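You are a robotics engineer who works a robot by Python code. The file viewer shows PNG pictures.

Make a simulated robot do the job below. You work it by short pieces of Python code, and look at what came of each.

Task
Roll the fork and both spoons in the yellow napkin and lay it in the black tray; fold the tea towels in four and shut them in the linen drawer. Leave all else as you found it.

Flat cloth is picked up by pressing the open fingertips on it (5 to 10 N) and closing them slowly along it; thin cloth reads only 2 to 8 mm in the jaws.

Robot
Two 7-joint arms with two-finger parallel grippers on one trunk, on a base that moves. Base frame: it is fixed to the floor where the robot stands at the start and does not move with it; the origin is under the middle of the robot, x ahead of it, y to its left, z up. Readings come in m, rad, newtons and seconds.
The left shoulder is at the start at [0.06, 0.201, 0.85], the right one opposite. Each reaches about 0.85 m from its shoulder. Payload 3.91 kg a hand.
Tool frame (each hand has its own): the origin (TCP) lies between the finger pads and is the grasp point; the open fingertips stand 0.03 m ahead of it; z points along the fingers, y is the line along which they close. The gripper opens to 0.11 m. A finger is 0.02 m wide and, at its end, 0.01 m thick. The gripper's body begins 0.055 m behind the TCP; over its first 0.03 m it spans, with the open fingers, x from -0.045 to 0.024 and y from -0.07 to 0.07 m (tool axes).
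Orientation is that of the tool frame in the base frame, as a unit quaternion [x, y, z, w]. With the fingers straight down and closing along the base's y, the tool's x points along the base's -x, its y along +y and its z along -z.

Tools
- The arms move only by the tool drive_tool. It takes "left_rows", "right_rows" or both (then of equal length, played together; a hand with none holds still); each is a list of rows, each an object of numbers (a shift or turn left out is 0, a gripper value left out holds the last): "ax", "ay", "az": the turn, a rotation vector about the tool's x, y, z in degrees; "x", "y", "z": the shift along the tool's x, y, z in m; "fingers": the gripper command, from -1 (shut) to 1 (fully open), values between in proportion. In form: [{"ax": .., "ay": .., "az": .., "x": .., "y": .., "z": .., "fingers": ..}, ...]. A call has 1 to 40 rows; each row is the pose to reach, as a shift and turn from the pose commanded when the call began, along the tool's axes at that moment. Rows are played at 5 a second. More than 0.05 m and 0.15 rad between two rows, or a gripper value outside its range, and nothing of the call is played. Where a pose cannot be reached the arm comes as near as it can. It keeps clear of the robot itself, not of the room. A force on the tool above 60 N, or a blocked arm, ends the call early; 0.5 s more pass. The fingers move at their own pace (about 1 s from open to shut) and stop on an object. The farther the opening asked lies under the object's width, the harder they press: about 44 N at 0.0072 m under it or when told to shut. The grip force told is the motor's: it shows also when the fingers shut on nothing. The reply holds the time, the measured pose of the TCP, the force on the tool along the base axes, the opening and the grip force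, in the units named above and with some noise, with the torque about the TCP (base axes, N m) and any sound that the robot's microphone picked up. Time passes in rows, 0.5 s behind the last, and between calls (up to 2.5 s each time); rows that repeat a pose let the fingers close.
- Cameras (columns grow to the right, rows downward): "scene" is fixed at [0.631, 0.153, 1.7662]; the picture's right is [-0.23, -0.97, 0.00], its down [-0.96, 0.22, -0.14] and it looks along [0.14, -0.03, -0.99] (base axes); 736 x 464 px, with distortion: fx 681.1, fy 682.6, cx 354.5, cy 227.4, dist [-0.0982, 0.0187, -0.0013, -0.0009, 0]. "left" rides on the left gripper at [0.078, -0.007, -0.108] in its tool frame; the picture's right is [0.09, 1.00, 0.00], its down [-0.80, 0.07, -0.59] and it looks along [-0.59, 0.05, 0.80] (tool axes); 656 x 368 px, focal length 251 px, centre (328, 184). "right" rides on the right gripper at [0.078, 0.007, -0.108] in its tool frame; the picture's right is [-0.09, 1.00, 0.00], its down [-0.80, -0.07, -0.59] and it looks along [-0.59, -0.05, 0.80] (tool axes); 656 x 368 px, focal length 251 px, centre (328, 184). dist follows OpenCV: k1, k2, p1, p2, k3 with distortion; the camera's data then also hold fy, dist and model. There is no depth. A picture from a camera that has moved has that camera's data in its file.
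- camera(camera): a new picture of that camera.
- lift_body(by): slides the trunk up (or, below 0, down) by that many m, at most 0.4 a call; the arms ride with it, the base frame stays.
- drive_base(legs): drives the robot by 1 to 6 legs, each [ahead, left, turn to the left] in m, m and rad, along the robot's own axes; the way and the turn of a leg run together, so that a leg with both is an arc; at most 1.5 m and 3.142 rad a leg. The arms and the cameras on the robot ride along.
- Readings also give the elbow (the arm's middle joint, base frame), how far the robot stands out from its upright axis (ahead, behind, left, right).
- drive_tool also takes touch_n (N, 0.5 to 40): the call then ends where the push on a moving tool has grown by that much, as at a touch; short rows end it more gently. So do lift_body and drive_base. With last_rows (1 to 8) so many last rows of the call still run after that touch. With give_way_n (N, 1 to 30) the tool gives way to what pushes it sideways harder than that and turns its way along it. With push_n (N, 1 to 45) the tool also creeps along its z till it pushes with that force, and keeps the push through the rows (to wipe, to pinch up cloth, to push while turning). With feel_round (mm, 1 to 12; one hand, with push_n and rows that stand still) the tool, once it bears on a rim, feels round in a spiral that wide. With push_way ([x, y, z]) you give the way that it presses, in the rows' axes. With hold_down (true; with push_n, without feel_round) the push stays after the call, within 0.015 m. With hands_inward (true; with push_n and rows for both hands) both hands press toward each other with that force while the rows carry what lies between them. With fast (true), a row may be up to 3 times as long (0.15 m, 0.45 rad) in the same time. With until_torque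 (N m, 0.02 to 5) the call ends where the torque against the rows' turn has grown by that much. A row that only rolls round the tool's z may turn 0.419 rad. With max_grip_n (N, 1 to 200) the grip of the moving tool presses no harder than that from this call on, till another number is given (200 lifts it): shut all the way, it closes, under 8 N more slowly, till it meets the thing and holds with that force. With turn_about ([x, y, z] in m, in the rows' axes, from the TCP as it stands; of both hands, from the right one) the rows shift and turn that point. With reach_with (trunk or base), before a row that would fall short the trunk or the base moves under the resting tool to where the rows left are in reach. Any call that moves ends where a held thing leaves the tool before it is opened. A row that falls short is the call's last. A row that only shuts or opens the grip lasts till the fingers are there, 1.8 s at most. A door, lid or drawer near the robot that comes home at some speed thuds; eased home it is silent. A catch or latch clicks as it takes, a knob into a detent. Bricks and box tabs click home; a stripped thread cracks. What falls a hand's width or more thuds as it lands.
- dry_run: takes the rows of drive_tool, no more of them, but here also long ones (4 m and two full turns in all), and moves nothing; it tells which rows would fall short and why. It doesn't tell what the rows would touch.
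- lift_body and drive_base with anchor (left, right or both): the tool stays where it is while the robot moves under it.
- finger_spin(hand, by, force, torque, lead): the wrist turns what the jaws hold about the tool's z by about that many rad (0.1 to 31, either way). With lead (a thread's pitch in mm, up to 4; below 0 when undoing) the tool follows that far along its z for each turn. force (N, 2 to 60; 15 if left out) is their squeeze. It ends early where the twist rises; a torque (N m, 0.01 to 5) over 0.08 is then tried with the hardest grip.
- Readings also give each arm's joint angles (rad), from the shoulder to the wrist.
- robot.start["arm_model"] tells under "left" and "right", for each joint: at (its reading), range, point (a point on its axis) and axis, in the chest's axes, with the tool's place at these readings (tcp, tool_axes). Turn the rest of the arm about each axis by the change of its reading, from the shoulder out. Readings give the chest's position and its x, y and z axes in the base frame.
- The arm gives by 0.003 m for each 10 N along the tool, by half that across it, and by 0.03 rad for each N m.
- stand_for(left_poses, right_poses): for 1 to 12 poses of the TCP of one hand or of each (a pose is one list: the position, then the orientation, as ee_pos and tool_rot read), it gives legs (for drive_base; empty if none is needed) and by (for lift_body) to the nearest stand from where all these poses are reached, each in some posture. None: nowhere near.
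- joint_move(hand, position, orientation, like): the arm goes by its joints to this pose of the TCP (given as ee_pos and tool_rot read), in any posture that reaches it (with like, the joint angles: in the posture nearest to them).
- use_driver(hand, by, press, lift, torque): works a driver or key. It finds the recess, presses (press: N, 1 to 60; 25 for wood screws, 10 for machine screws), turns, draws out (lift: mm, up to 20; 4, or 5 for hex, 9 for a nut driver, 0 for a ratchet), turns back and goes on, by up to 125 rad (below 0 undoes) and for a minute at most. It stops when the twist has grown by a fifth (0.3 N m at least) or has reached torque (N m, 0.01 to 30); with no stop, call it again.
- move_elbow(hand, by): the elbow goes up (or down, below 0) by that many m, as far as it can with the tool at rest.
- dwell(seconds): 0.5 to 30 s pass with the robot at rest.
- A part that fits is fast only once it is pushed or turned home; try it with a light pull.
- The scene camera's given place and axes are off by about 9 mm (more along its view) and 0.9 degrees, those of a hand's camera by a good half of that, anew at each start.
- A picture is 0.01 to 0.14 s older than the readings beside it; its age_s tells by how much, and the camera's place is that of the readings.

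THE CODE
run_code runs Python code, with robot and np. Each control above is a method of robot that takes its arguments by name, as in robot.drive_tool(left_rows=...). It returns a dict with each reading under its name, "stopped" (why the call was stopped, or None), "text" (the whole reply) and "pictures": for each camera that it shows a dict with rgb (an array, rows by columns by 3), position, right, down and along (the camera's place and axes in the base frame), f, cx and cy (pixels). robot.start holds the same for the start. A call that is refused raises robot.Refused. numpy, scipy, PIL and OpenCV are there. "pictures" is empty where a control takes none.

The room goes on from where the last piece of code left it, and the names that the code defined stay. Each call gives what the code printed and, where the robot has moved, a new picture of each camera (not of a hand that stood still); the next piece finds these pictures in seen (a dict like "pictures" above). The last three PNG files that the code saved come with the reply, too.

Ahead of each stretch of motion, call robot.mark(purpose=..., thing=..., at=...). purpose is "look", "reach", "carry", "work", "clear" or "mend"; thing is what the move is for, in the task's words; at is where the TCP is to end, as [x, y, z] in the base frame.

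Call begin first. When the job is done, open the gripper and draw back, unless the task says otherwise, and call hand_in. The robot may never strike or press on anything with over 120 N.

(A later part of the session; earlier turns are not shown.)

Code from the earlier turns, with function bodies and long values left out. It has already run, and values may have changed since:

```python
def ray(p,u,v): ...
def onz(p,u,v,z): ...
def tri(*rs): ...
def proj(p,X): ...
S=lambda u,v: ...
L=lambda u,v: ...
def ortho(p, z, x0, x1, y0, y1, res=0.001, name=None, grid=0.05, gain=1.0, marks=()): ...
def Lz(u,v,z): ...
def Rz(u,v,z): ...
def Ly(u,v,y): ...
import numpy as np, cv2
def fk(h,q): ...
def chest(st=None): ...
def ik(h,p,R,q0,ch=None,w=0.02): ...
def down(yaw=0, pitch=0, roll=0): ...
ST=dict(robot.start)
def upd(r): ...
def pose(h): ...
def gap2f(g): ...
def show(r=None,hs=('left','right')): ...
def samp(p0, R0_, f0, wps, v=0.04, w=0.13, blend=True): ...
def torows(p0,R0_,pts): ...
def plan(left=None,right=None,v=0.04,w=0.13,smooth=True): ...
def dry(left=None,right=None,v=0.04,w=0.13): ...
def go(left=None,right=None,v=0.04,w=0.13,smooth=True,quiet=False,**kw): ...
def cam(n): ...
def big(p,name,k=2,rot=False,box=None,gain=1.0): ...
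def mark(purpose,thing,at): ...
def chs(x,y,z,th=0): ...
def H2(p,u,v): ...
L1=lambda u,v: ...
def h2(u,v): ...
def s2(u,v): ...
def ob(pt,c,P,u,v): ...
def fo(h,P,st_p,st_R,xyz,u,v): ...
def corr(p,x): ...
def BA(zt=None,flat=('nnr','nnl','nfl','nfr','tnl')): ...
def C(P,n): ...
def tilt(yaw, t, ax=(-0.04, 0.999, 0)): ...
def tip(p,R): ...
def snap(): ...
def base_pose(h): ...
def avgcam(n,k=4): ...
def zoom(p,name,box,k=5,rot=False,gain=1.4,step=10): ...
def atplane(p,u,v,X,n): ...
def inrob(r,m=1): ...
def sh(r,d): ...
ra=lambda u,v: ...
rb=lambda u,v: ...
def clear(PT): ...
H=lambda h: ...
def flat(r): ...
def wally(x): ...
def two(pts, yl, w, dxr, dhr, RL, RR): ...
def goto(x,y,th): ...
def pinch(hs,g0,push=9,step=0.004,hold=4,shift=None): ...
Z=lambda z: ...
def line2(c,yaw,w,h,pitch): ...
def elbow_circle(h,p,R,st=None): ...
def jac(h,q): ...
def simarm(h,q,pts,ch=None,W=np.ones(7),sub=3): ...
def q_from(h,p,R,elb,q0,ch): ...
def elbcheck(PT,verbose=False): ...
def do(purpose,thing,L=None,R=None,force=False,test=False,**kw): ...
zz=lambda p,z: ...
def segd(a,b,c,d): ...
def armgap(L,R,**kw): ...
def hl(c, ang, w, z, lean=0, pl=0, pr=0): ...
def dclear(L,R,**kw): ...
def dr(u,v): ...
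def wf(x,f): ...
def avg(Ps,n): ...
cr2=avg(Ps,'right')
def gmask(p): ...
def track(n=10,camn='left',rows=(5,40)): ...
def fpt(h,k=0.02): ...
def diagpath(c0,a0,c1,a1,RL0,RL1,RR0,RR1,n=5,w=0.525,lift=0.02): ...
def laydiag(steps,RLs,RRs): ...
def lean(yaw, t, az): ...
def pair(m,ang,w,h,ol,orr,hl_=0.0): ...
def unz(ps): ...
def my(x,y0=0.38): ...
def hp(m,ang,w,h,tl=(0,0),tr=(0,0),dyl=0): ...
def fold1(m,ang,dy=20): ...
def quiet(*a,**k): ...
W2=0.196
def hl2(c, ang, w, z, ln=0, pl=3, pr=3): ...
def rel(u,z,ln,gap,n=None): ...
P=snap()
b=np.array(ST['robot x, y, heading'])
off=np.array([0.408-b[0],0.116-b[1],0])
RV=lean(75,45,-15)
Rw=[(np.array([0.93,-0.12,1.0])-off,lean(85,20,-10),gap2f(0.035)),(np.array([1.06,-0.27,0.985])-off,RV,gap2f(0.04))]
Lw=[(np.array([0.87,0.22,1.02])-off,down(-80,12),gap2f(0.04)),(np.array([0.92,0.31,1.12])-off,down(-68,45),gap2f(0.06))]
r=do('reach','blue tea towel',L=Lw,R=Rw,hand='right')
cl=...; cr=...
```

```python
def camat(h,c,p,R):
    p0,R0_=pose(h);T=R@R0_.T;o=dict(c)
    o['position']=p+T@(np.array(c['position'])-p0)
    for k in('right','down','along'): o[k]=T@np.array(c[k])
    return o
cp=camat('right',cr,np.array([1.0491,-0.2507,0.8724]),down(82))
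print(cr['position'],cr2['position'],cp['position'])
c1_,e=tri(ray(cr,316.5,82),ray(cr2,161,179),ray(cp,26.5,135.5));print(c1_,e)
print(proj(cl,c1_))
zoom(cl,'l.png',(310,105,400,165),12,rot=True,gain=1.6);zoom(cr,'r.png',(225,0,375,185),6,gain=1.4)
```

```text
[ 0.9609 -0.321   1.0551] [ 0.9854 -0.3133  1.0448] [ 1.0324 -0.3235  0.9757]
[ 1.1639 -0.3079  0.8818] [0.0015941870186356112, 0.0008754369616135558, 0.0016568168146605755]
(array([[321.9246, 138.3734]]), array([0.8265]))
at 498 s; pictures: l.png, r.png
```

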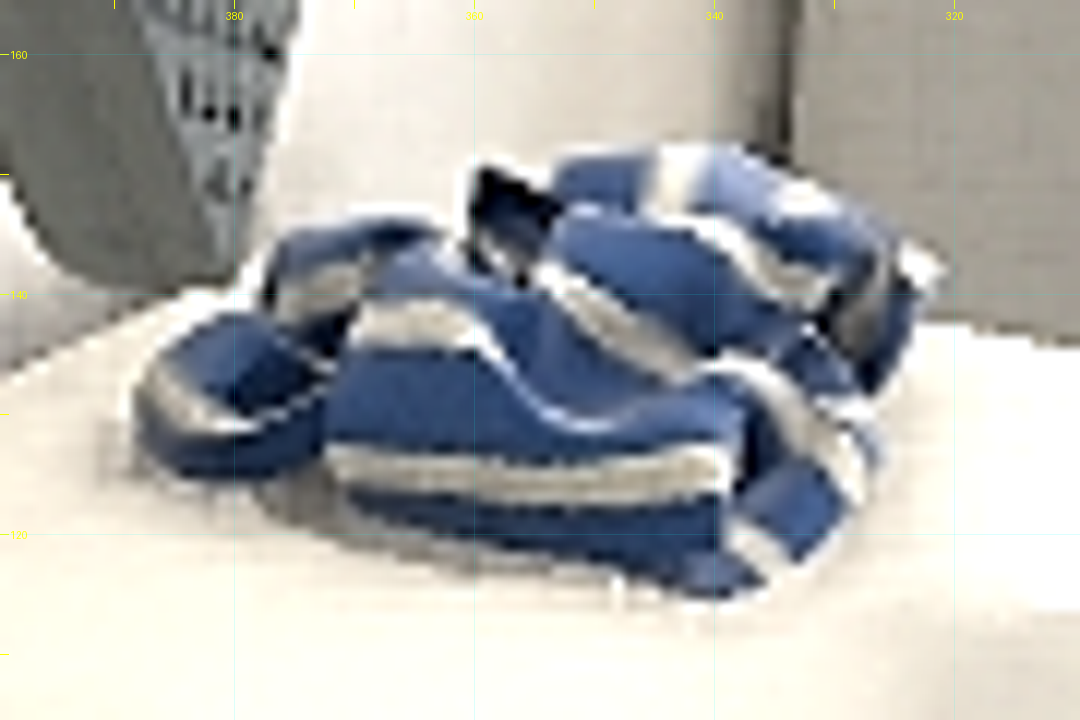

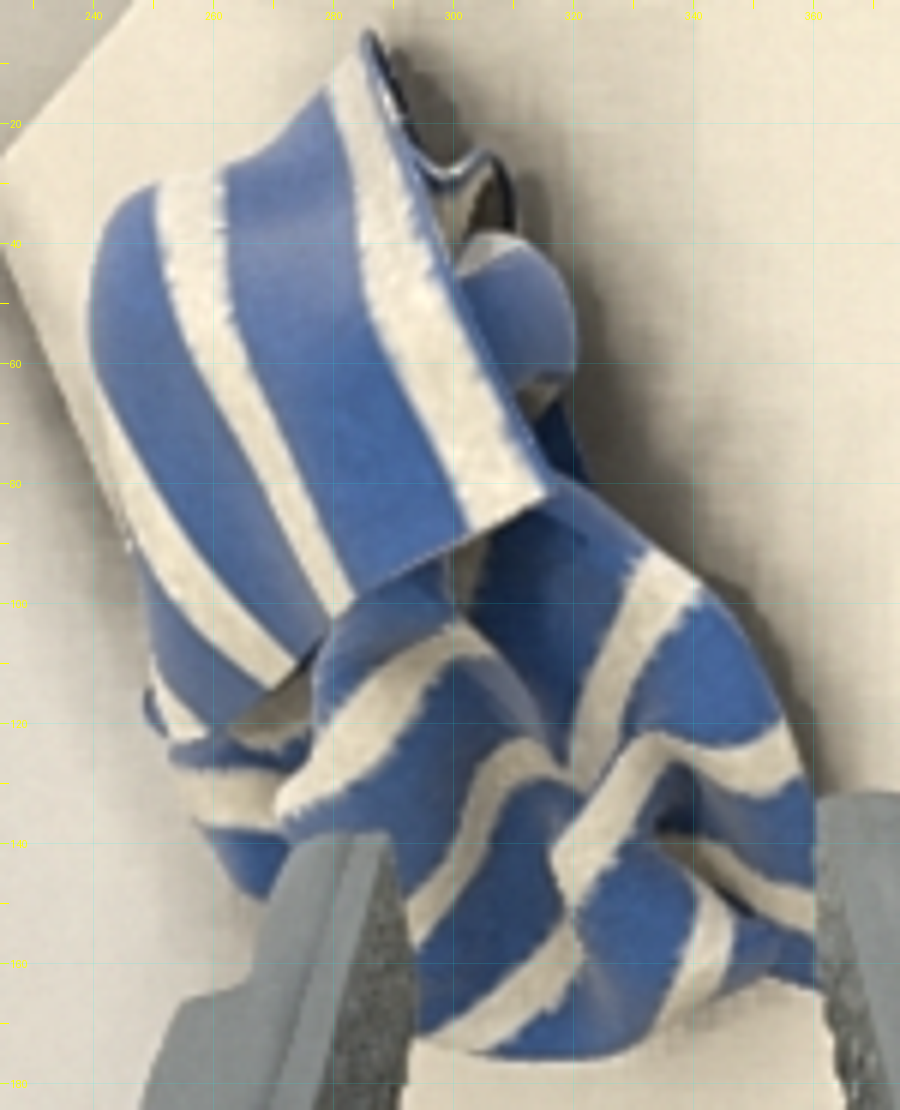

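```python
c1_,e=tri(ray(cr,316.5,82),ray(cr2,161,179),ray(cp,26.5,135.5),ray(cl,321,141));print(c1_,e)
RB=lean(98,64,8);zb=RB[:,2];print(zb,RB[:,1])
Gb=c1_+np.array([0.013,-0.013,0.001])
Tb=Gb-zb*0.020
r=do('reach','blue tea towel',R=[(Tb-zb*0.045,RB,gap2f(0.028))],v=0.03)
Ps=[snap() for i in range(3)];cr3=avg(Ps,'right')
zoom(cr3,'r.png',(230,20,400,180),6,gain=1.4)
print(proj(cr3,c1_))
```

```text
[ 1.1588 -0.3083  0.8878] [0.0002911234227857029, 0.0013996849654726393, 0.003242109418624314, 0.004202738814601362]
[ 0.89    0.1251 -0.4384] [-0.4341 -0.061  -0.8988]
5 rows, clearance {'right': (0.853, 0.041)} {'right': (0.792, 0.283, [0.96, 1.12, 0.61, 1.16, -1.84, -0.19, -0.86])}
stopped: None | t 499.6
   right joints allow a turn about the tool's z of: [3.84, -2.967] / stops so far: 1
right p [1.1154, -0.3298, 0.9163] z [ 0.89  0.12 -0.44] y [-0.44 -0.06 -0.9 ] F [-2.1, -2.3, -0.9] gap 0.0275 g 0.0 elb [0.675, -0.348, 1.187]
(array([[336.8242, 153.8509]]), array([0.1793]))
at 500 s; pictures: scene, right, r.png
```

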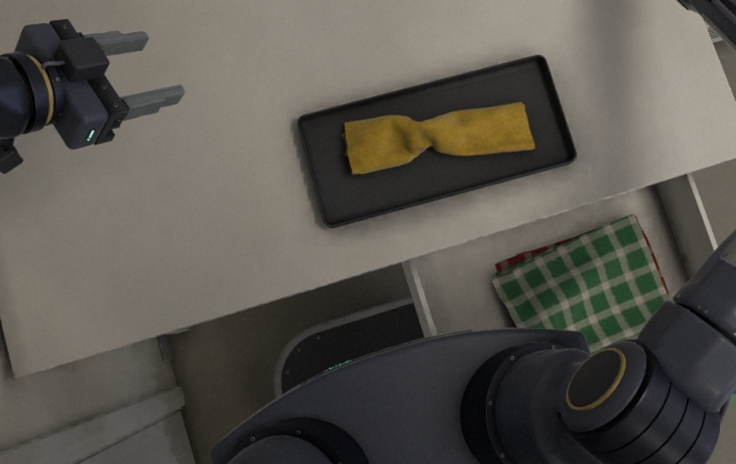

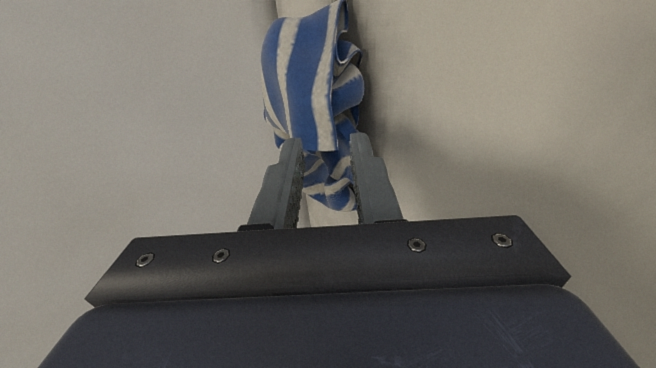

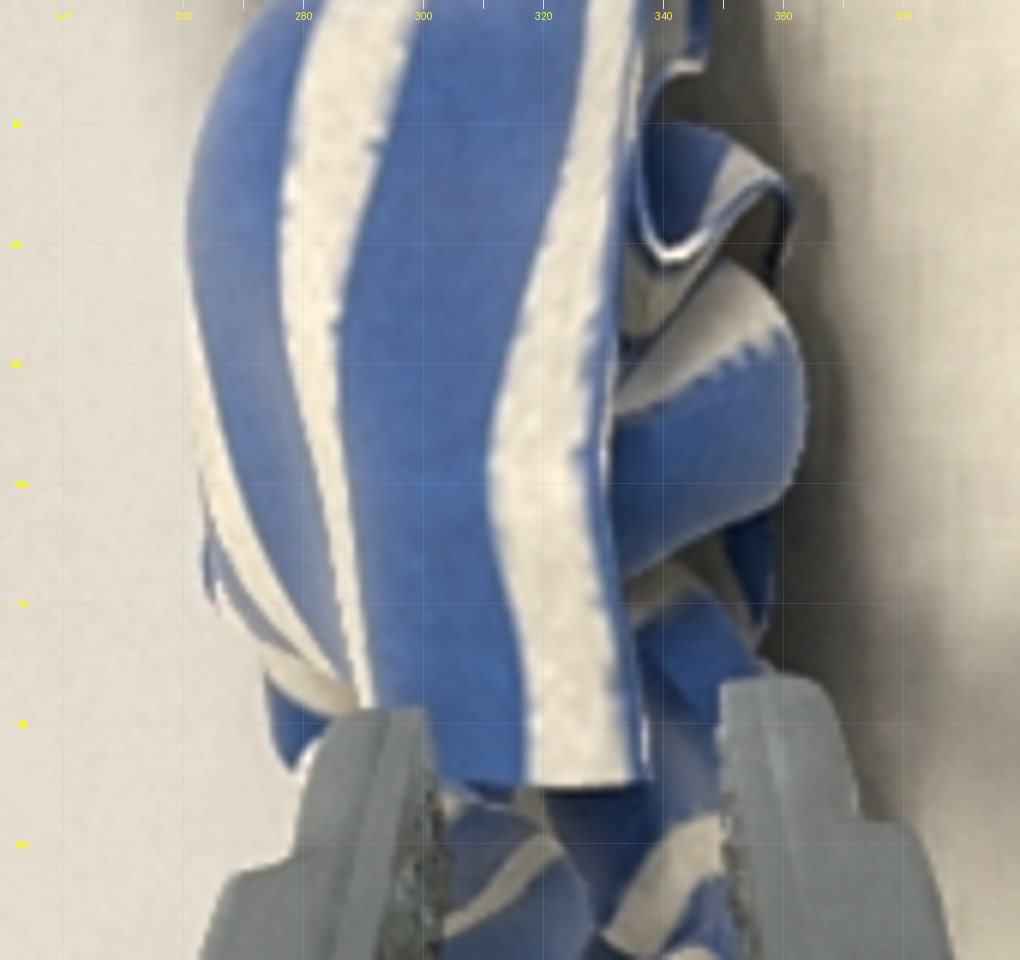

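```python
c1_,e=tri(ray(cr,316,81.5),ray(cr2,161,179),ray(cr3,338,149.3));print(c1_,e)
print('stripe',tri(ray(cr,302.5,87.5),ray(cr3,317.5,150.3)),'bulge',tri(ray(cr,320,55),ray(cr3,363,90)))
Gb=c1_+np.array([0.013,-0.012,0.0])
Tb=Gb-zb*0.021;print(Tb)
r=do('reach','blue tea towel',R=[(Tb,RB,gap2f(0.028)),(Tb,RB,-1,3)],v=0.015)
Ps=[snap() for i in range(3)];cr4=avg(Ps,'right')
zoom(cr4,'r.png',(230,20,400,200),5,gain=1.4)
```

```text
[ 1.1621 -0.3089  0.8846] [0.0008624971837108348, 0.0012245755566184134, 0.0004033989069199883]
stripe (array([ 1.1706, -0.3073,  0.8974]), [0.00017901111515012394, 0.0001790111151499164]) bulge (array([ 1.1944, -0.3318,  0.8439]), [0.0009164422536346887, 0.0009164422536345942])
[ 1.1564 -0.3235  0.8938]
7 rows, clearance {'right': (0.946, 0.017)} {'right': (0.896, 0.263, [0.78, 1.21, 0.41, 0.93, -1.89, -0.28, -0.65])}
stopped: None | t 506.8
   right joints allow a turn about the tool's z of: [3.665, -2.967] / stops so far: 1
right p [1.1564, -0.3232, 0.8941] z [ 0.89  0.12 -0.43] y [-0.43 -0.06 -0.9 ] F [-2.1, -2.4, -1.1] gap 0.002 g 14.4 elb [0.717, -0.316, 1.163]
at 507 s; pictures: scene, right, r.png
```

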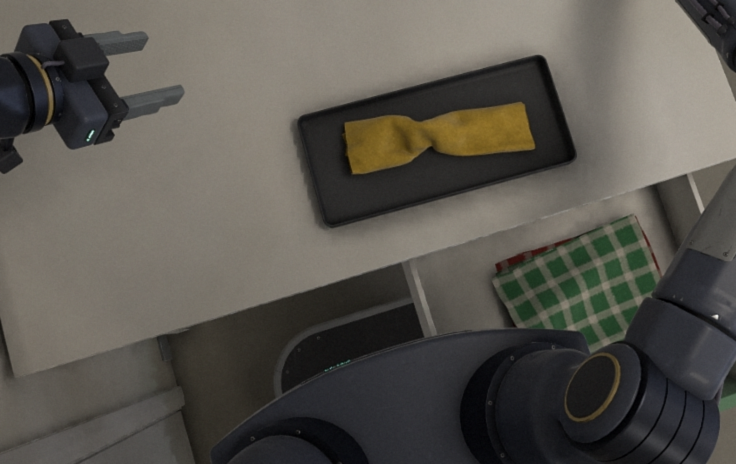

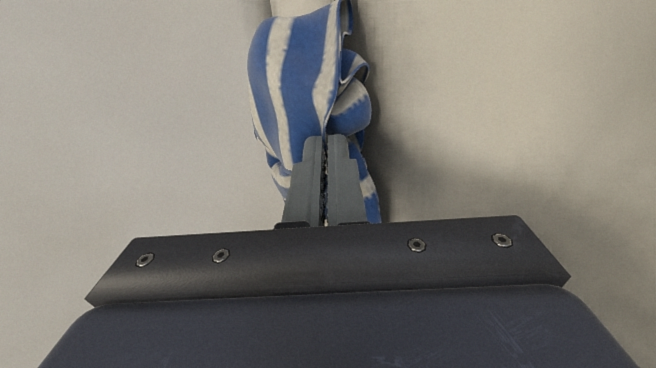

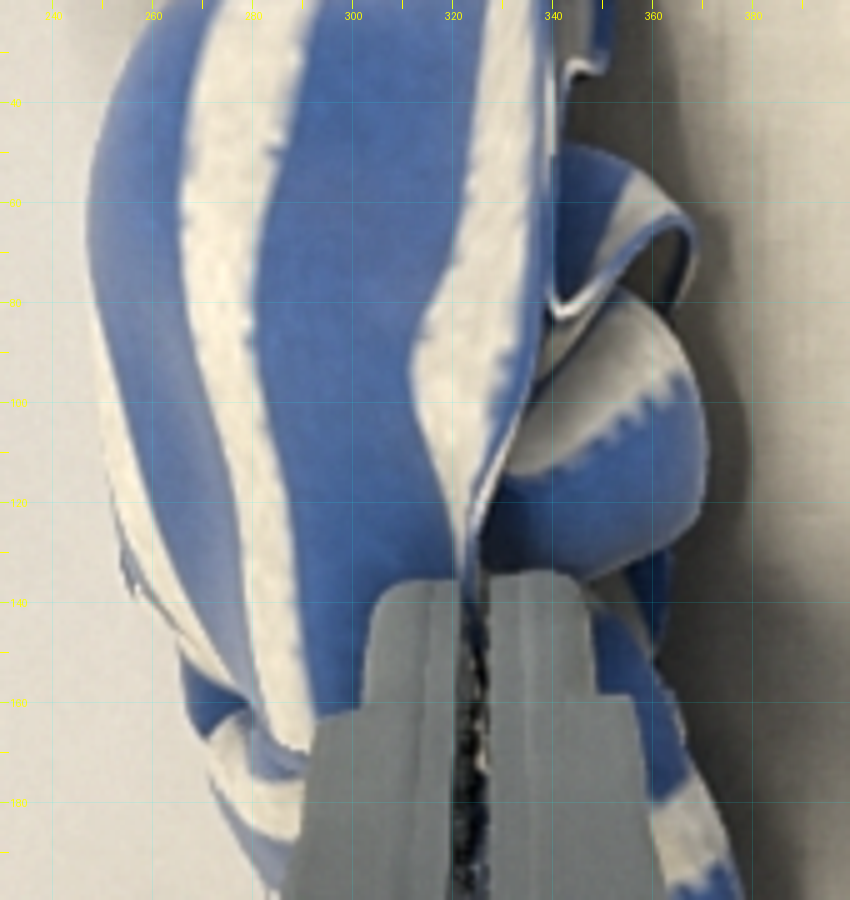

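```python
Rw=[([1.16,-0.318,0.96],lean(98,62,8),-1),([1.15,-0.29,1.17],lean(100,62,10),-1),([1.10,-0.22,1.39],lean(104,68,14),-1),([1.06,-0.08,1.47],lean(108,72,18),-1),([1.04,0.05,1.48],lean(112,72,22),-1)]
Lw=[(pose('left')[0],pose('left')[1],gap2f(0.05)),([0.90,0.33,1.15],down(-60,58),gap2f(0.04))]
do('carry','blue tea towel',L=Lw,R=Rw,hand='right',test=True,v=0.035)
```

```text
left
[[ 0.58  0.48  1.4   0.32  0.46  0.29  1.62  0.38  0.92 -1.58]
 [ 0.55  0.49  1.41  0.45  0.38  0.35  1.71  0.58  0.87 -1.71]
 [ 0.54  0.49  1.41  0.52  0.35  0.38  1.76  0.69  0.86 -1.78]
 [ 0.54  0.49  1.41  0.52  0.35  0.38  1.76  0.69  0.86 -1.78]
 [ 0.54  0.49  1.41  0.52  0.35  0.38  1.76  0.69  0.86 -1.78]
 [ 0.54  0.49  1.41  0.52  0.35  0.38  1.76  0.69  0.86 -1.78]
 [ 0.54  0.49  1.41  0.52  0.35  0.38  1.76  0.69  0.86 -1.78]
 [ 0.54  0.49  1.41  0.52  0.35  0.38  1.76  0.69  0.86 -1.78]
 [ 0.54  0.49  1.41  0.52  0.35  0.38  1.76  0.69  0.86 -1.78]
 [ 0.54  0.49  1.41  0.52  0.35  0.38  1.76  0.69  0.86 -1.78]
 [ 0.54  0.49  1.41  0.52  0.35  0.38  1.76  0.69  0.86 -1.78]
 [ 0.54  0.49  1.41  0.52  0.35  0.38  1.76  0.69  0.86 -1.78]
 [ 0.54  0.49  1.41  0.52  0.35  0.38  1.76  0.69  0.86 -1.78]]
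right
[[ 0.72 -0.31  1.19  0.74  1.13  0.34  0.98 -1.91 -0.28 -0.55]
 [ 0.72 -0.28  1.25  0.63  0.97  0.18  1.04 -1.99 -0.32 -0.3 ]
 [ 0.71 -0.26  1.29  0.53  0.85  0.06  1.08 -2.06 -0.37 -0.11]
 [ 0.7  -0.24  1.33  0.43  0.75 -0.07  1.08 -2.16 -0.44  0.09]
 [ 0.69 -0.22  1.36  0.32  0.67 -0.19  1.05 -2.26 -0.52  0.28]
 [ 0.67 -0.2   1.38  0.23  0.57 -0.25  1.06 -2.33 -0.57  0.39]
 [ 0.64 -0.19  1.4   0.13  0.48 -0.31  1.04 -2.41 -0.63  0.52]
 [ 0.63 -0.18  1.42  0.03  0.43 -0.36  0.97 -2.5  -0.71  0.66]
 [ 0.61 -0.17  1.43 -0.1   0.37 -0.4   0.96 -2.6  -0.73  0.78]
 [ 0.59 -0.16  1.44 -0.28  0.32 -0.44  1.01 -2.74 -0.68  0.92]
 [ 0.57 -0.14  1.45 -0.47  0.3  -0.49  1.03 -2.86 -0.66  1.08]
 [ 0.57 -0.11  1.45 -0.71  0.34 -0.66  1.04 -2.86 -0.64  1.17]
 [ 0.57 -0.08  1.46 -0.9   0.42 -0.81  1.03 -2.86 -0.63  1.25]]
NOT RUN 25 rows: every row is in reach {'left': (0.111, 0.272), 'right': (0.576, 0.051)} {'left': (0.079, 0.499, [0.52, 0.35, 0.38, 1.76, 0.69, 0.86, -1.78]), 'right': (0.651, 0.295, [-0.9, 0.42, -0.81, 1.03, -2.86, -0.63, 1.25])}
at 507 s; pictures: scene
```

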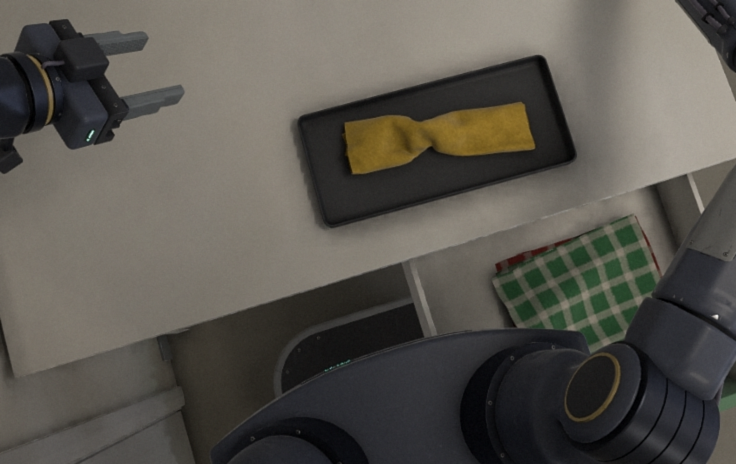

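```python
def Rb(t,az): return lean(az+90,t,az)
best=[]
for a1 in (-14,-10,-6,-2):
  for a2 in (-14,-10,-6,-2,2):
    Rw=[([1.155,-0.325,0.97],Rb(68,a1),-1),([1.14,-0.30,1.17],Rb(62,a2),-1),([1.10,-0.22,1.39],Rb(68,5),-1),([1.06,-0.08,1.47],Rb(72,14),-1),([1.04,0.05,1.48],Rb(72,22),-1)]
    B,PT=plan(None,Rw,0.035);E,Q=simarm('right',ST['right_joint angles'],PT['right'])
    print(a1,a2,np.round(Q[-1],2),np.abs(np.diff(Q,axis=0)).max().round(2))
```

```text
-14 -14 [ 0.26  0.81  1.76  1.03 -1.75  1.19 -1.16] 0.44
-14 -10 [ 0.26  0.79  1.73  1.03 -1.72  1.18 -1.16] 0.44
-14 -6 [ 0.27  0.77  1.7   1.03 -1.69  1.16 -1.15] 0.44
-14 -2 [ 0.27  0.75  1.66  1.03 -1.66  1.13 -1.15] 0.44
-14 2 [ 0.27  0.74  1.63  1.03 -1.62  1.11 -1.15] 0.44
-10 -14 [ 0.26  0.8   1.75  1.03 -1.74  1.19 -1.16] 0.47
-10 -10 [ 0.26  0.79  1.72  1.03 -1.71  1.17 -1.15] 0.47
-10 -6 [ 0.27  0.77  1.68  1.03 -1.68  1.15 -1.15] 0.47
-10 -2 [ 0.27  0.75  1.65  1.03 -1.64  1.13 -1.15] 0.47
-10 2 [ 0.27  0.73  1.61  1.03 -1.61  1.11 -1.15] 0.47
-6 -14 [ 0.27  0.75  1.66  1.03 -1.65  1.13 -1.15] 0.54
-6 -10 [ 0.27  0.73  1.62  1.03 -1.61  1.11 -1.15] 0.54
-6 -6 [ 0.27  0.71  1.58  1.03 -1.58  1.09 -1.15] 0.54
-6 -2 [ 0.27  0.69  1.54  1.03 -1.54  1.06 -1.15] 0.54
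-6 2 [ 0.27  0.67  1.5   1.03 -1.5   1.04 -1.15] 0.54
-2 -14 [ 0.27  0.77  1.68  1.03 -1.67  1.15 -1.15] 0.64
-2 -10 [ 0.27  0.74  1.64  1.03 -1.64  1.12 -1.15] 0.64
-2 -6 [ 0.27  0.72  1.61  1.03 -1.6   1.1  -1.15] 0.64
-2 -2 [ 0.27  0.7   1.57  1.03 -1.56  1.08 -1.15] 0.64
-2 2 [ 0.27  0.68  1.53  1.03 -1.52  1.06 -1.15] 0.64
at 507 s; pictures: none, as the robot has not moved
```

```python
res=[]
for t1 in (50,60,72,82):
 for a1 in (-20,-8,4):
  for t2 in (45,60,75):
   for a2 in (-15,0,10):
    Rw=[([1.155,-0.32,0.99],Rb(t1,a1),-1),([1.13,-0.28,1.18],Rb(t2,a2),-1),([1.09,-0.20,1.39],Rb(68,8),-1),([1.06,-0.08,1.47],Rb(72,14),-1),([1.04,0.05,1.48],Rb(72,22),-1)]
    B,PT=plan(None,Rw,0.04);E,Q=simarm('right',ST['right_joint angles'],PT['right'])
    Q=np.vstack([ST['right_joint angles'],Q])
    res.append((round(float(np.abs(np.diff(Q,axis=0)).sum()),2),t1,a1,t2,a2,np.round(Q[-1],2).tolist(),float(np.abs(np.diff(Q,axis=0)).max().round(2))))
res.sort(key=lambda x:abs(x[5][4])+abs(x[5][2]))
for x in res[:8]: print(x)
res.sort()
for x in res[:5]: print(x)
```

```text
(10.89, 72, 4, 75, -15, [-0.46, 0.34, -0.06, 1.04, -0.33, 0.63, -1.56], 0.5)
(12.01, 82, 4, 45, -15, [-0.39, 0.34, 0.05, 1.04, -0.4, 0.64, -1.52], 0.47)
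(12.11, 82, 4, 60, -15, [-0.62, 0.35, -0.31, 1.04, -0.15, 0.62, -1.66], 0.51)
(14.08, 82, -8, 45, -15, [-0.75, 0.37, -0.53, 1.04, 0.02, 0.62, -1.75], 0.71)
(12.57, 82, 4, 75, -15, [-0.75, 0.37, -0.53, 1.04, 0.02, 0.62, -1.76], 0.47)
(13.3, 82, -8, 75, -15, [-0.77, 0.38, -0.57, 1.04, 0.06, 0.62, -1.78], 0.71)
(11.11, 72, 4, 60, -15, [-0.32, 0.34, 0.16, 1.04, -0.48, 0.66, -1.48], 0.5)
(11.58, 82, -8, 45, 0, [-0.31, 0.34, 0.17, 1.04, -0.48, 0.66, -1.48], 0.71)
(7.09, 72, 4, 60, 10, [0.21, 0.52, 1.17, 1.03, -1.2, 0.88, -1.19], 0.5)
(7.1, 50, -20, 60, -15, [0.24, 0.57, 1.3, 1.03, -1.31, 0.94, -1.17], 0.27)
(7.2, 50, -20, 60, 0, [0.24, 0.57, 1.3, 1.03, -1.31, 0.94, -1.17], 0.27)
(7.23, 72, 4, 75, 10, [0.22, 0.53, 1.19, 1.03, -1.22, 0.89, -1.19], 0.5)
(7.27, 50, -20, 45, -15, [0.25, 0.58, 1.31, 1.03, -1.32, 0.94, -1.17], 0.27)
at 507 s; pictures: none, as the robot has not moved
```

```python
Rw=[([1.155,-0.32,0.99],Rb(72,4),-1),([1.13,-0.28,1.18],Rb(75,-15),-1),([1.09,-0.20,1.39],Rb(68,8),-1),([1.06,-0.08,1.47],Rb(72,14),-1),([1.04,0.05,1.48],Rb(72,22),-1)]
Lw=[([0.935,0.315,1.15],down(-64,56),gap2f(0.045))]
r=do('carry','blue tea towel',L=Lw,R=Rw,hand='right',v=0.04)
print(ST['right_joint angles'])
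upd(robot.dwell(seconds=12))
P=snap();big(P['left'],'l.png',2,rot=True,gain=1.4);big(P['right'],'r.png',2,gain=1.4)
```

```text
22 rows, clearance {'left': (0.127, 0.275), 'right': (0.576, 0.045)} {'left': (0.08, 0.493, [0.42, 0.46, 0.37, 1.59, 0.57, 0.91, -1.67]), 'right': (0.708, 0.271, [-0.46, 0.34, -0.06, 1.04, -0.33, 0.63, -1.56])}
stopped: None | t 512.3
   left joints allow a turn about the tool's z of: [2.443, -4.887] / right joints allow a turn about the tool's z of: [5.061, -1.571] / stops so far: 1
left p [0.9349, 0.3163, 1.1501] z [ 0.37 -0.74 -0.56] y [0.9  0.44 0.  ] F [0.1, -1.5, -0.9] gap 0.0447 g 0.0 elb [0.574, 0.492, 1.394]
right p [1.0403, 0.0499, 1.4806] z [ 0.88  0.36 -0.32] y [-0.29 -0.12 -0.95] F [-2.7, -2.5, -2.1] gap 0.002 g 14.5 elb [0.586, -0.14, 1.443]
[-0.403, 0.339, 0.023, 1.026, -0.367, 0.654, -1.55]
at 524 s; pictures: scene, right, left, l.png, r.png
```

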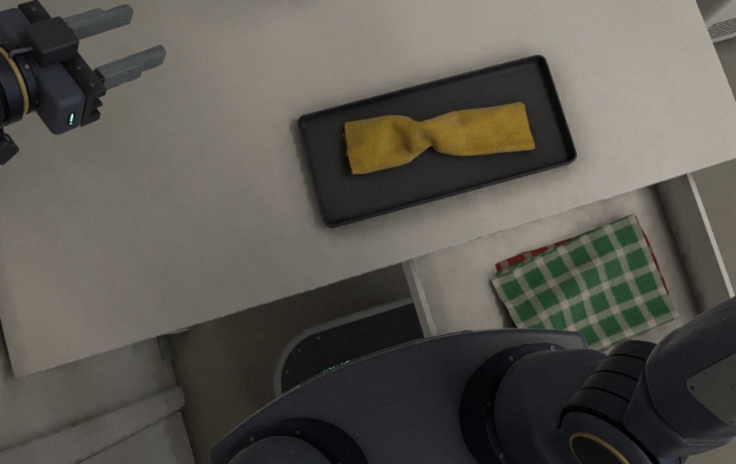

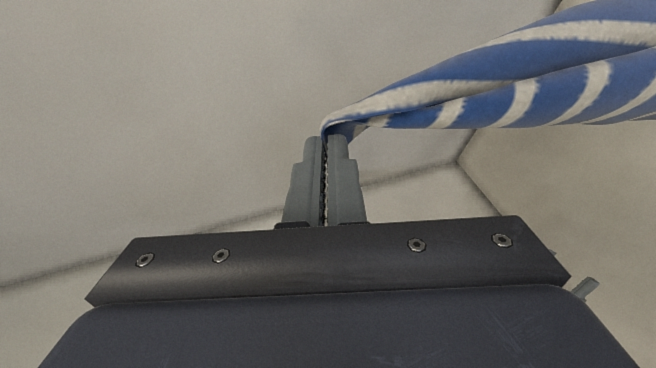

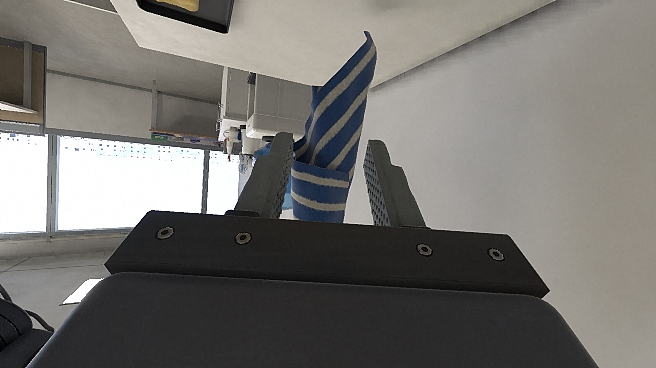

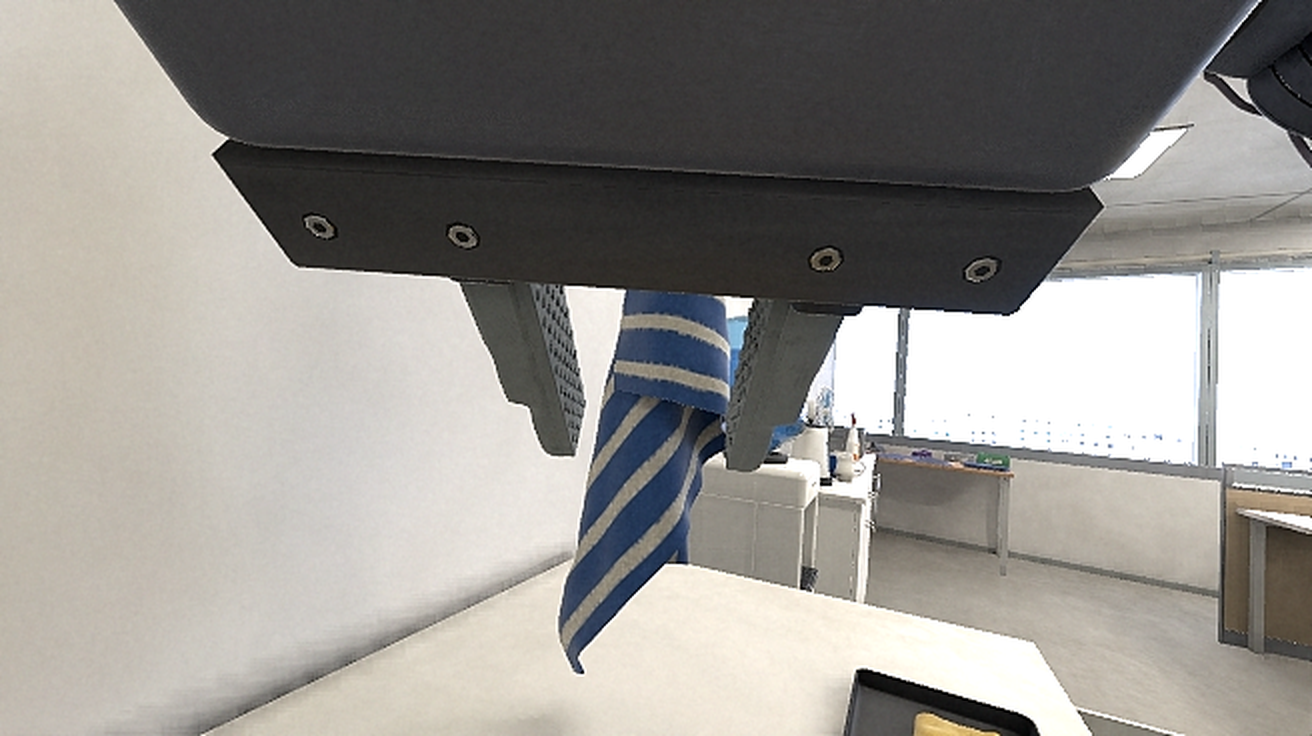

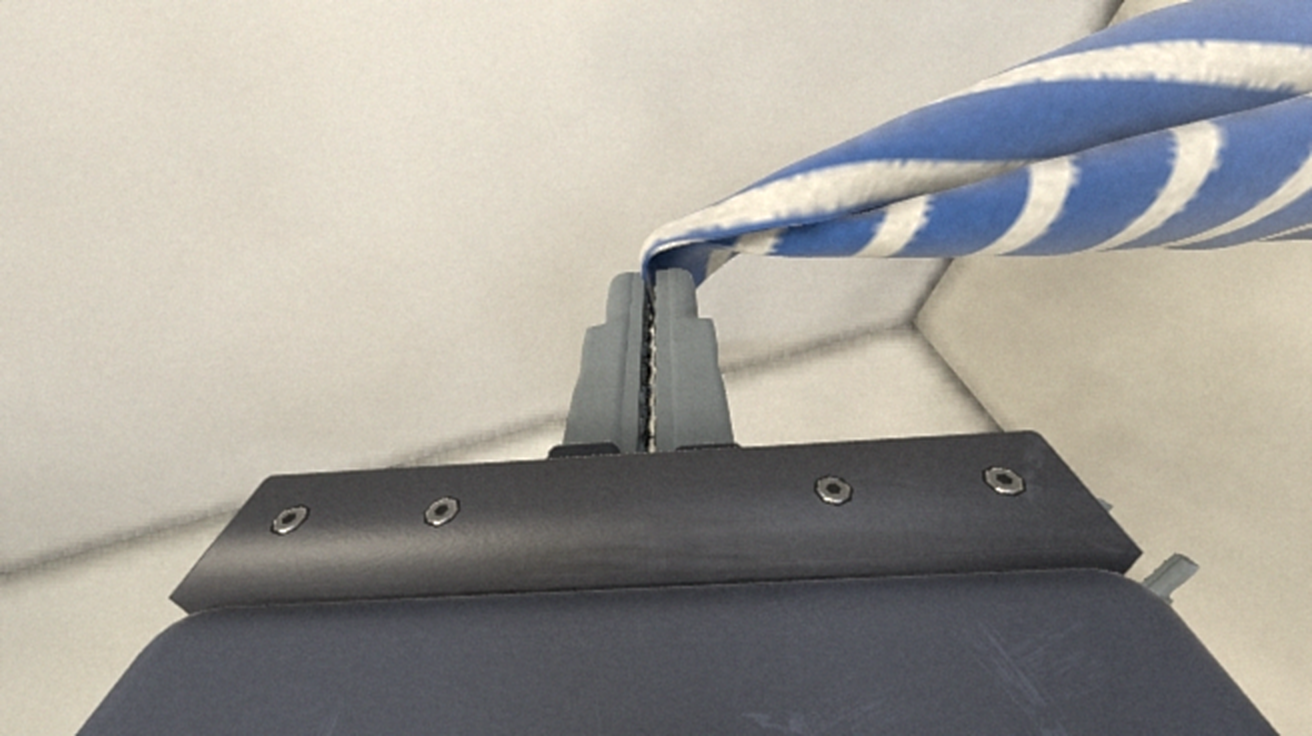

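```python
Ps=[snap() for i in range(3)];cl=avg(Ps,'left');cr=avg(Ps,'right')
zoom(cl,'l.png',(270,20,400,230),5,rot=True,gain=2.0)
print(cl['position'],fpt('right',0.03))
for uv in [(348.5,173),(292,161),(345,222),(293,220),(366,31),(312,87)]:
    o,d=ray(cl,*uv);print(uv,[(o+d*t/np.hypot(d[0],d[1])).round(3).tolist() for t in (0.35,0.40)])
```

```text
[0.8714 0.4331 1.1471] [1.0666 0.0607 1.471 ]
(348.5, 173) [[1.063, 0.14, 1.147], [1.09, 0.098, 1.146]]
(292, 161) [[0.992, 0.105, 1.136], [1.009, 0.058, 1.134]]
(345, 222) [[1.063, 0.14, 1.215], [1.091, 0.099, 1.225]]
(293, 220) [[0.999, 0.107, 1.218], [1.017, 0.06, 1.228]]
(366, 31) [[1.07, 0.145, 0.954], [1.098, 0.103, 0.926]]
(312, 87) [[1.011, 0.112, 1.033], [1.031, 0.066, 1.017]]
at 524 s; pictures: l.png
```

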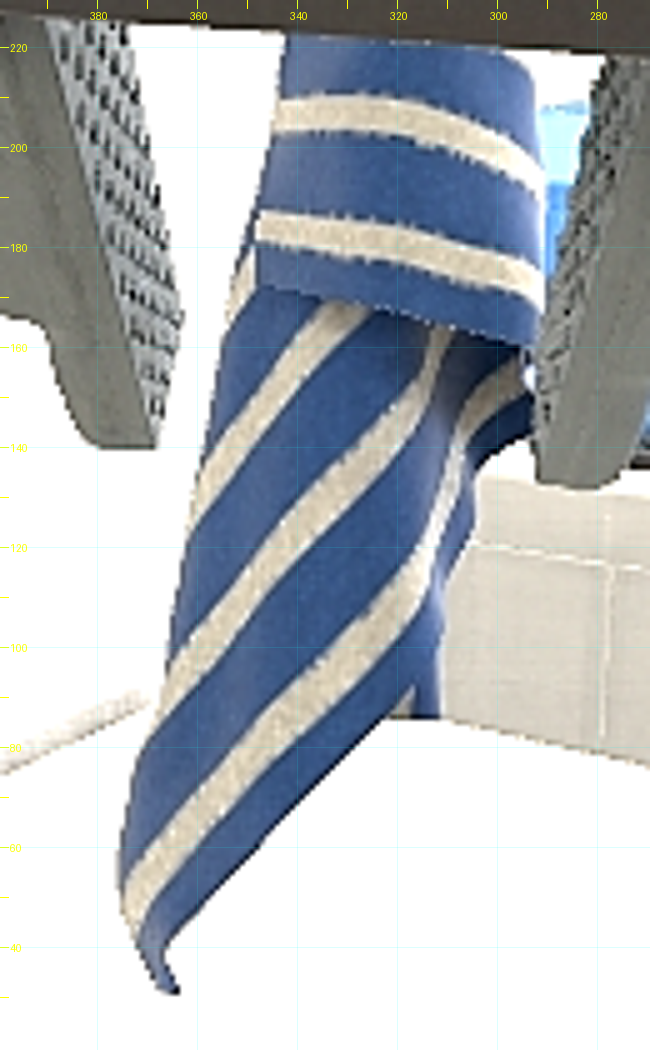

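```python
Rw=[([0.97,0.055,1.485],Rb(72,55),-1),([0.885,0.04,1.485],Rb(72,92),-1)]
Lw=[([0.915,0.33,1.155],down(-76,58),gap2f(0.04)),([0.89,0.315,1.16],down(-88,60),gap2f(0.035))]
print(armgap(Lw,Rw))
do('reach','blue tea towel',L=Lw,R=Rw,test=True,v=0.02,w=0.09)
```

```text
[0.47  0.475 0.48  0.485 0.489 0.492 0.494 0.495 0.496 0.496]
left
[[ 0.58  0.49  1.39  0.43  0.47  0.37  1.58  0.56  0.94 -1.69]
 [ 0.58  0.5   1.39  0.45  0.48  0.38  1.55  0.55  1.01 -1.72]
 [ 0.58  0.5   1.38  0.46  0.49  0.38  1.52  0.54  1.08 -1.75]
 [ 0.58  0.5   1.38  0.48  0.51  0.39  1.5   0.53  1.15 -1.78]
 [ 0.59  0.51  1.38  0.48  0.51  0.4   1.49  0.52  1.2  -1.8 ]
 [ 0.59  0.51  1.38  0.48  0.52  0.41  1.48  0.51  1.24 -1.82]
 [ 0.59  0.51  1.38  0.48  0.53  0.42  1.47  0.5   1.28 -1.84]
 [ 0.59  0.51  1.37  0.48  0.54  0.42  1.46  0.49  1.32 -1.85]]
right
[[ 0.58 -0.15  1.44 -0.33  0.32  0.1   1.04 -0.25  0.66 -1.69]
 [ 0.58 -0.17  1.44 -0.18  0.29  0.24  1.06 -0.02  0.72 -1.96]
 [ 0.58 -0.18  1.44 -0.06  0.27  0.34  1.05  0.19  0.82 -2.19]
 [ 0.58 -0.19  1.43  0.03  0.28  0.41  1.03  0.34  0.96 -2.36]
 [ 0.58 -0.19  1.43  0.11  0.29  0.46  1.    0.46  1.11 -2.49]
 [ 0.59 -0.2   1.42  0.16  0.32  0.51  0.95  0.54  1.28 -2.58]
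 [ 0.6  -0.2   1.42  0.19  0.35  0.54  0.9   0.59  1.44 -2.64]
 [ 0.61 -0.2   1.41  0.2   0.39  0.58  0.84  0.63  1.59 -2.68]]
NOT RUN 15 rows: every row is in reach {'left': (0.097, 0.278), 'right': (0.579, 0.594)} {'left': (0.066, 0.474, [0.48, 0.54, 0.42, 1.46, 0.49, 1.32, -1.85]), 'right': (0.723, 0.514, [0.2, 0.39, 0.58, 0.84, 0.63, 1.59, -2.68])}
at 524 s; pictures: scene
```

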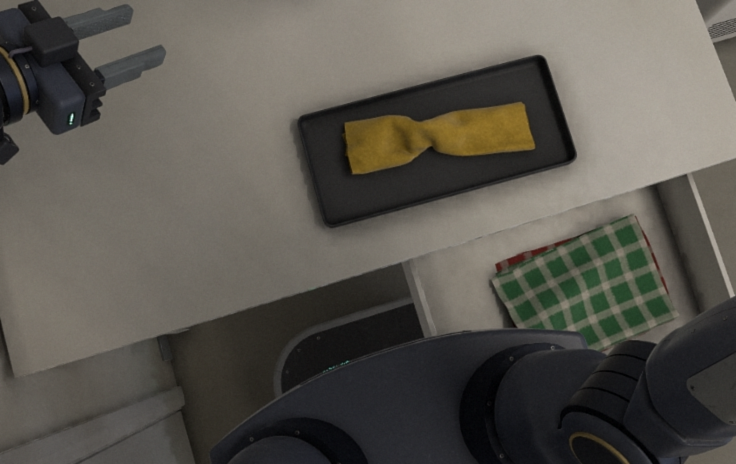

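```python
r=do('reach','blue tea towel',L=Lw,R=Rw,v=0.02,w=0.09)
upd(robot.dwell(seconds=14))
P=snap();cl=C(P,'left');cs=C(P,'scene')
big(cl,'l.png',2,rot=True,gain=1.6);big(cs,'s.png',4,box=(250,0,520,200),gain=1.8)
```

```text
15 rows, clearance {'left': (0.097, 0.278), 'right': (0.579, 0.594)} {'left': (0.066, 0.474, [0.48, 0.54, 0.42, 1.46, 0.49, 1.32, -1.85]), 'right': (0.723, 0.514, [0.2, 0.39, 0.58, 0.84, 0.63, 1.59, -2.68])}
stopped: None | t 528.5
   left joints allow a turn about the tool's z of: [2.269, -5.061] / right joints allow a turn about the tool's z of: [5.76, -0.349] / stops so far: 1
left p [0.8904, 0.3146, 1.1597] z [ 0.03 -0.87 -0.5 ] y [ 1.    0.03 -0.  ] F [0.4, -1.5, -1.0] gap 0.0357 g 0.0 elb [0.59, 0.507, 1.375]
right p [0.8848, 0.0403, 1.4841] z [-0.03  0.95 -0.31] y [ 0.01 -0.31 -0.95] F [-3.1, -1.1, -3.8] gap 0.002 g 14.1 elb [0.611, -0.203, 1.414]
at 542 s; pictures: scene, right, left, l.png, s.png
```

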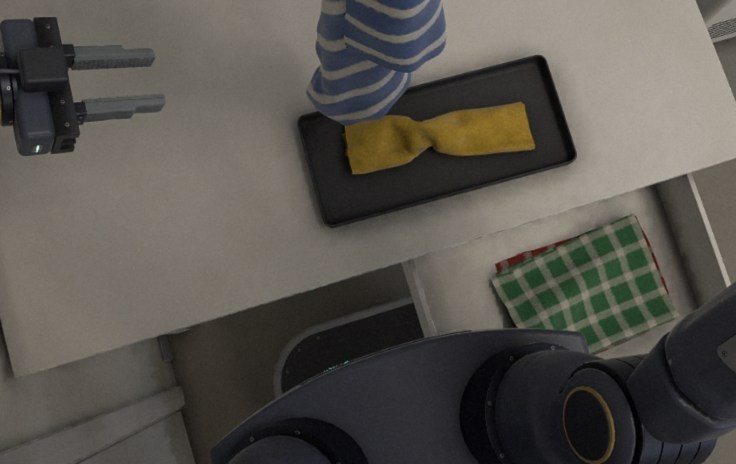

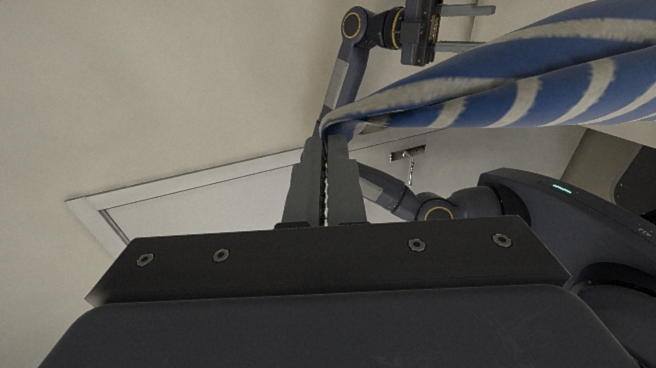

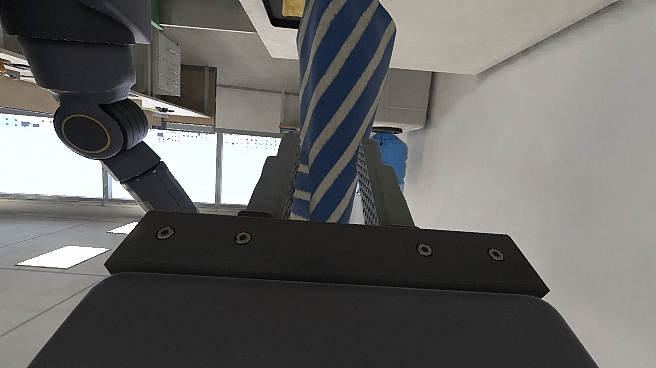

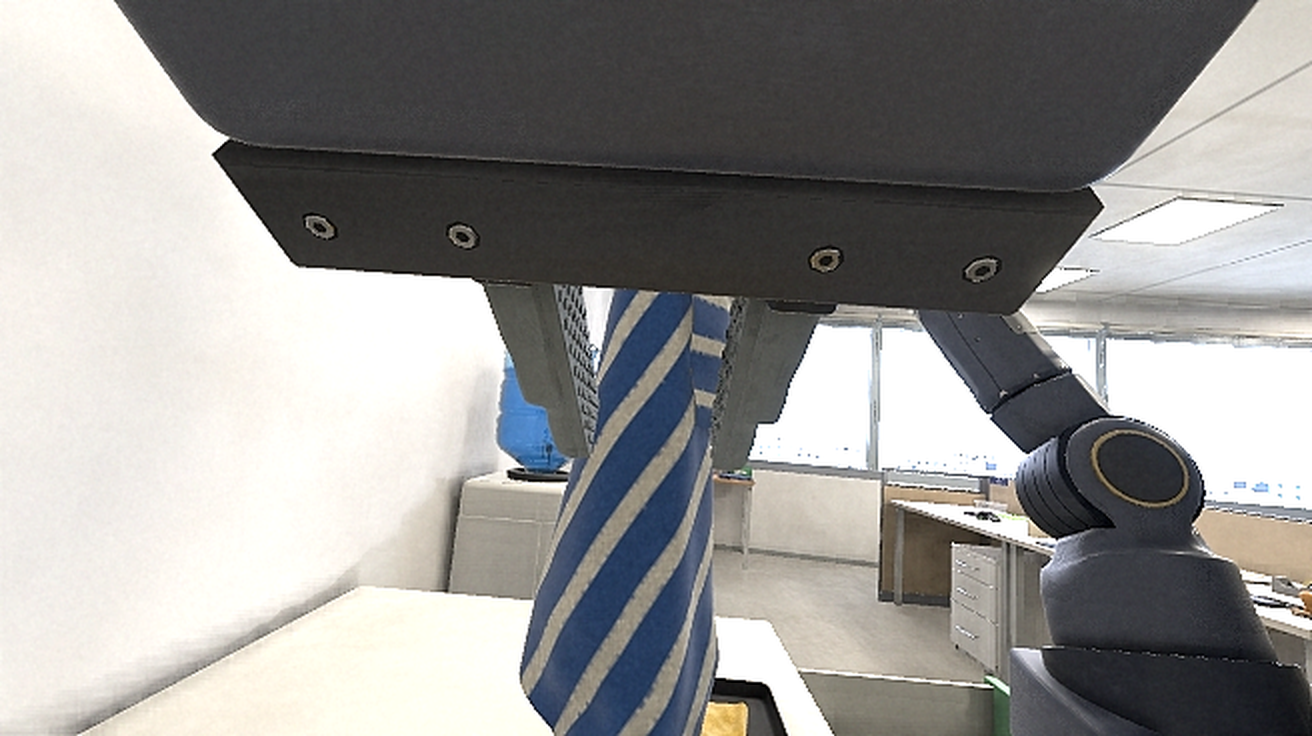

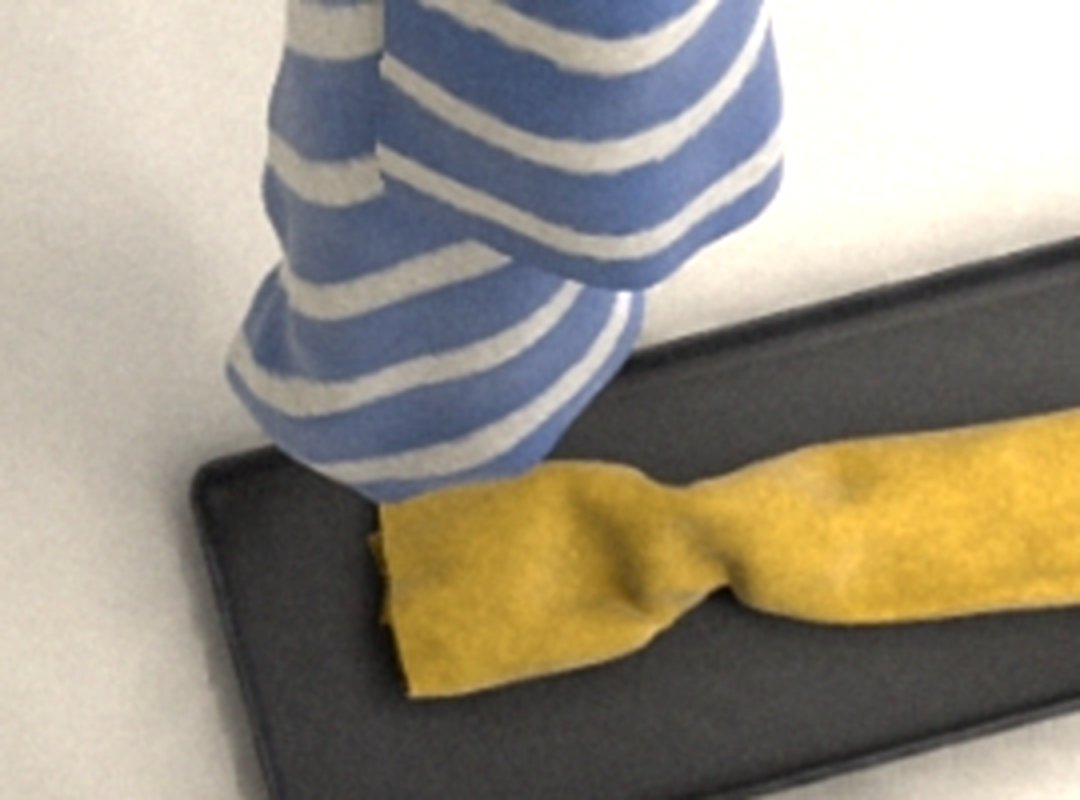

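```python
for z in (0.90,0.93,0.96): print(onz(cs,307,93,z))
RA=down(-80,58)
r=do('reach','blue tea towel',L=[([0.912,0.255,0.96],RA,gap2f(0.06))],v=0.035)
P=snap();cl=C(P,'left');cs=C(P,'scene')
zoom(cl,'l.png',(240,40,440,230),5,rot=True,gain=1.8);zoom(cs,'s.png',(280,40,400,130),8,gain=1.8)
```

```text
[0.9277 0.1489 0.9   ]
[0.9174 0.1491 0.93  ]
[0.9071 0.1492 0.96  ]
6 rows, clearance {'left': (0.115, 0.084)} {'left': (0.054, 0.382, [0.47, 0.91, 0.39, 1.63, 0.53, 0.77, -2.11])}
stopped: None | t 544.3
   left joints allow a turn about the tool's z of: [2.094, -5.411] / stops so far: 1
left p [0.9113, 0.2549, 0.9598] z [ 0.14 -0.84 -0.53] y [ 0.99  0.17 -0.  ] F [0.3, -1.4, -1.1] gap 0.0597 g 0.1 elb [0.673, 0.526, 1.281]
at 544 s; pictures: scene, left, l.png, s.png
```

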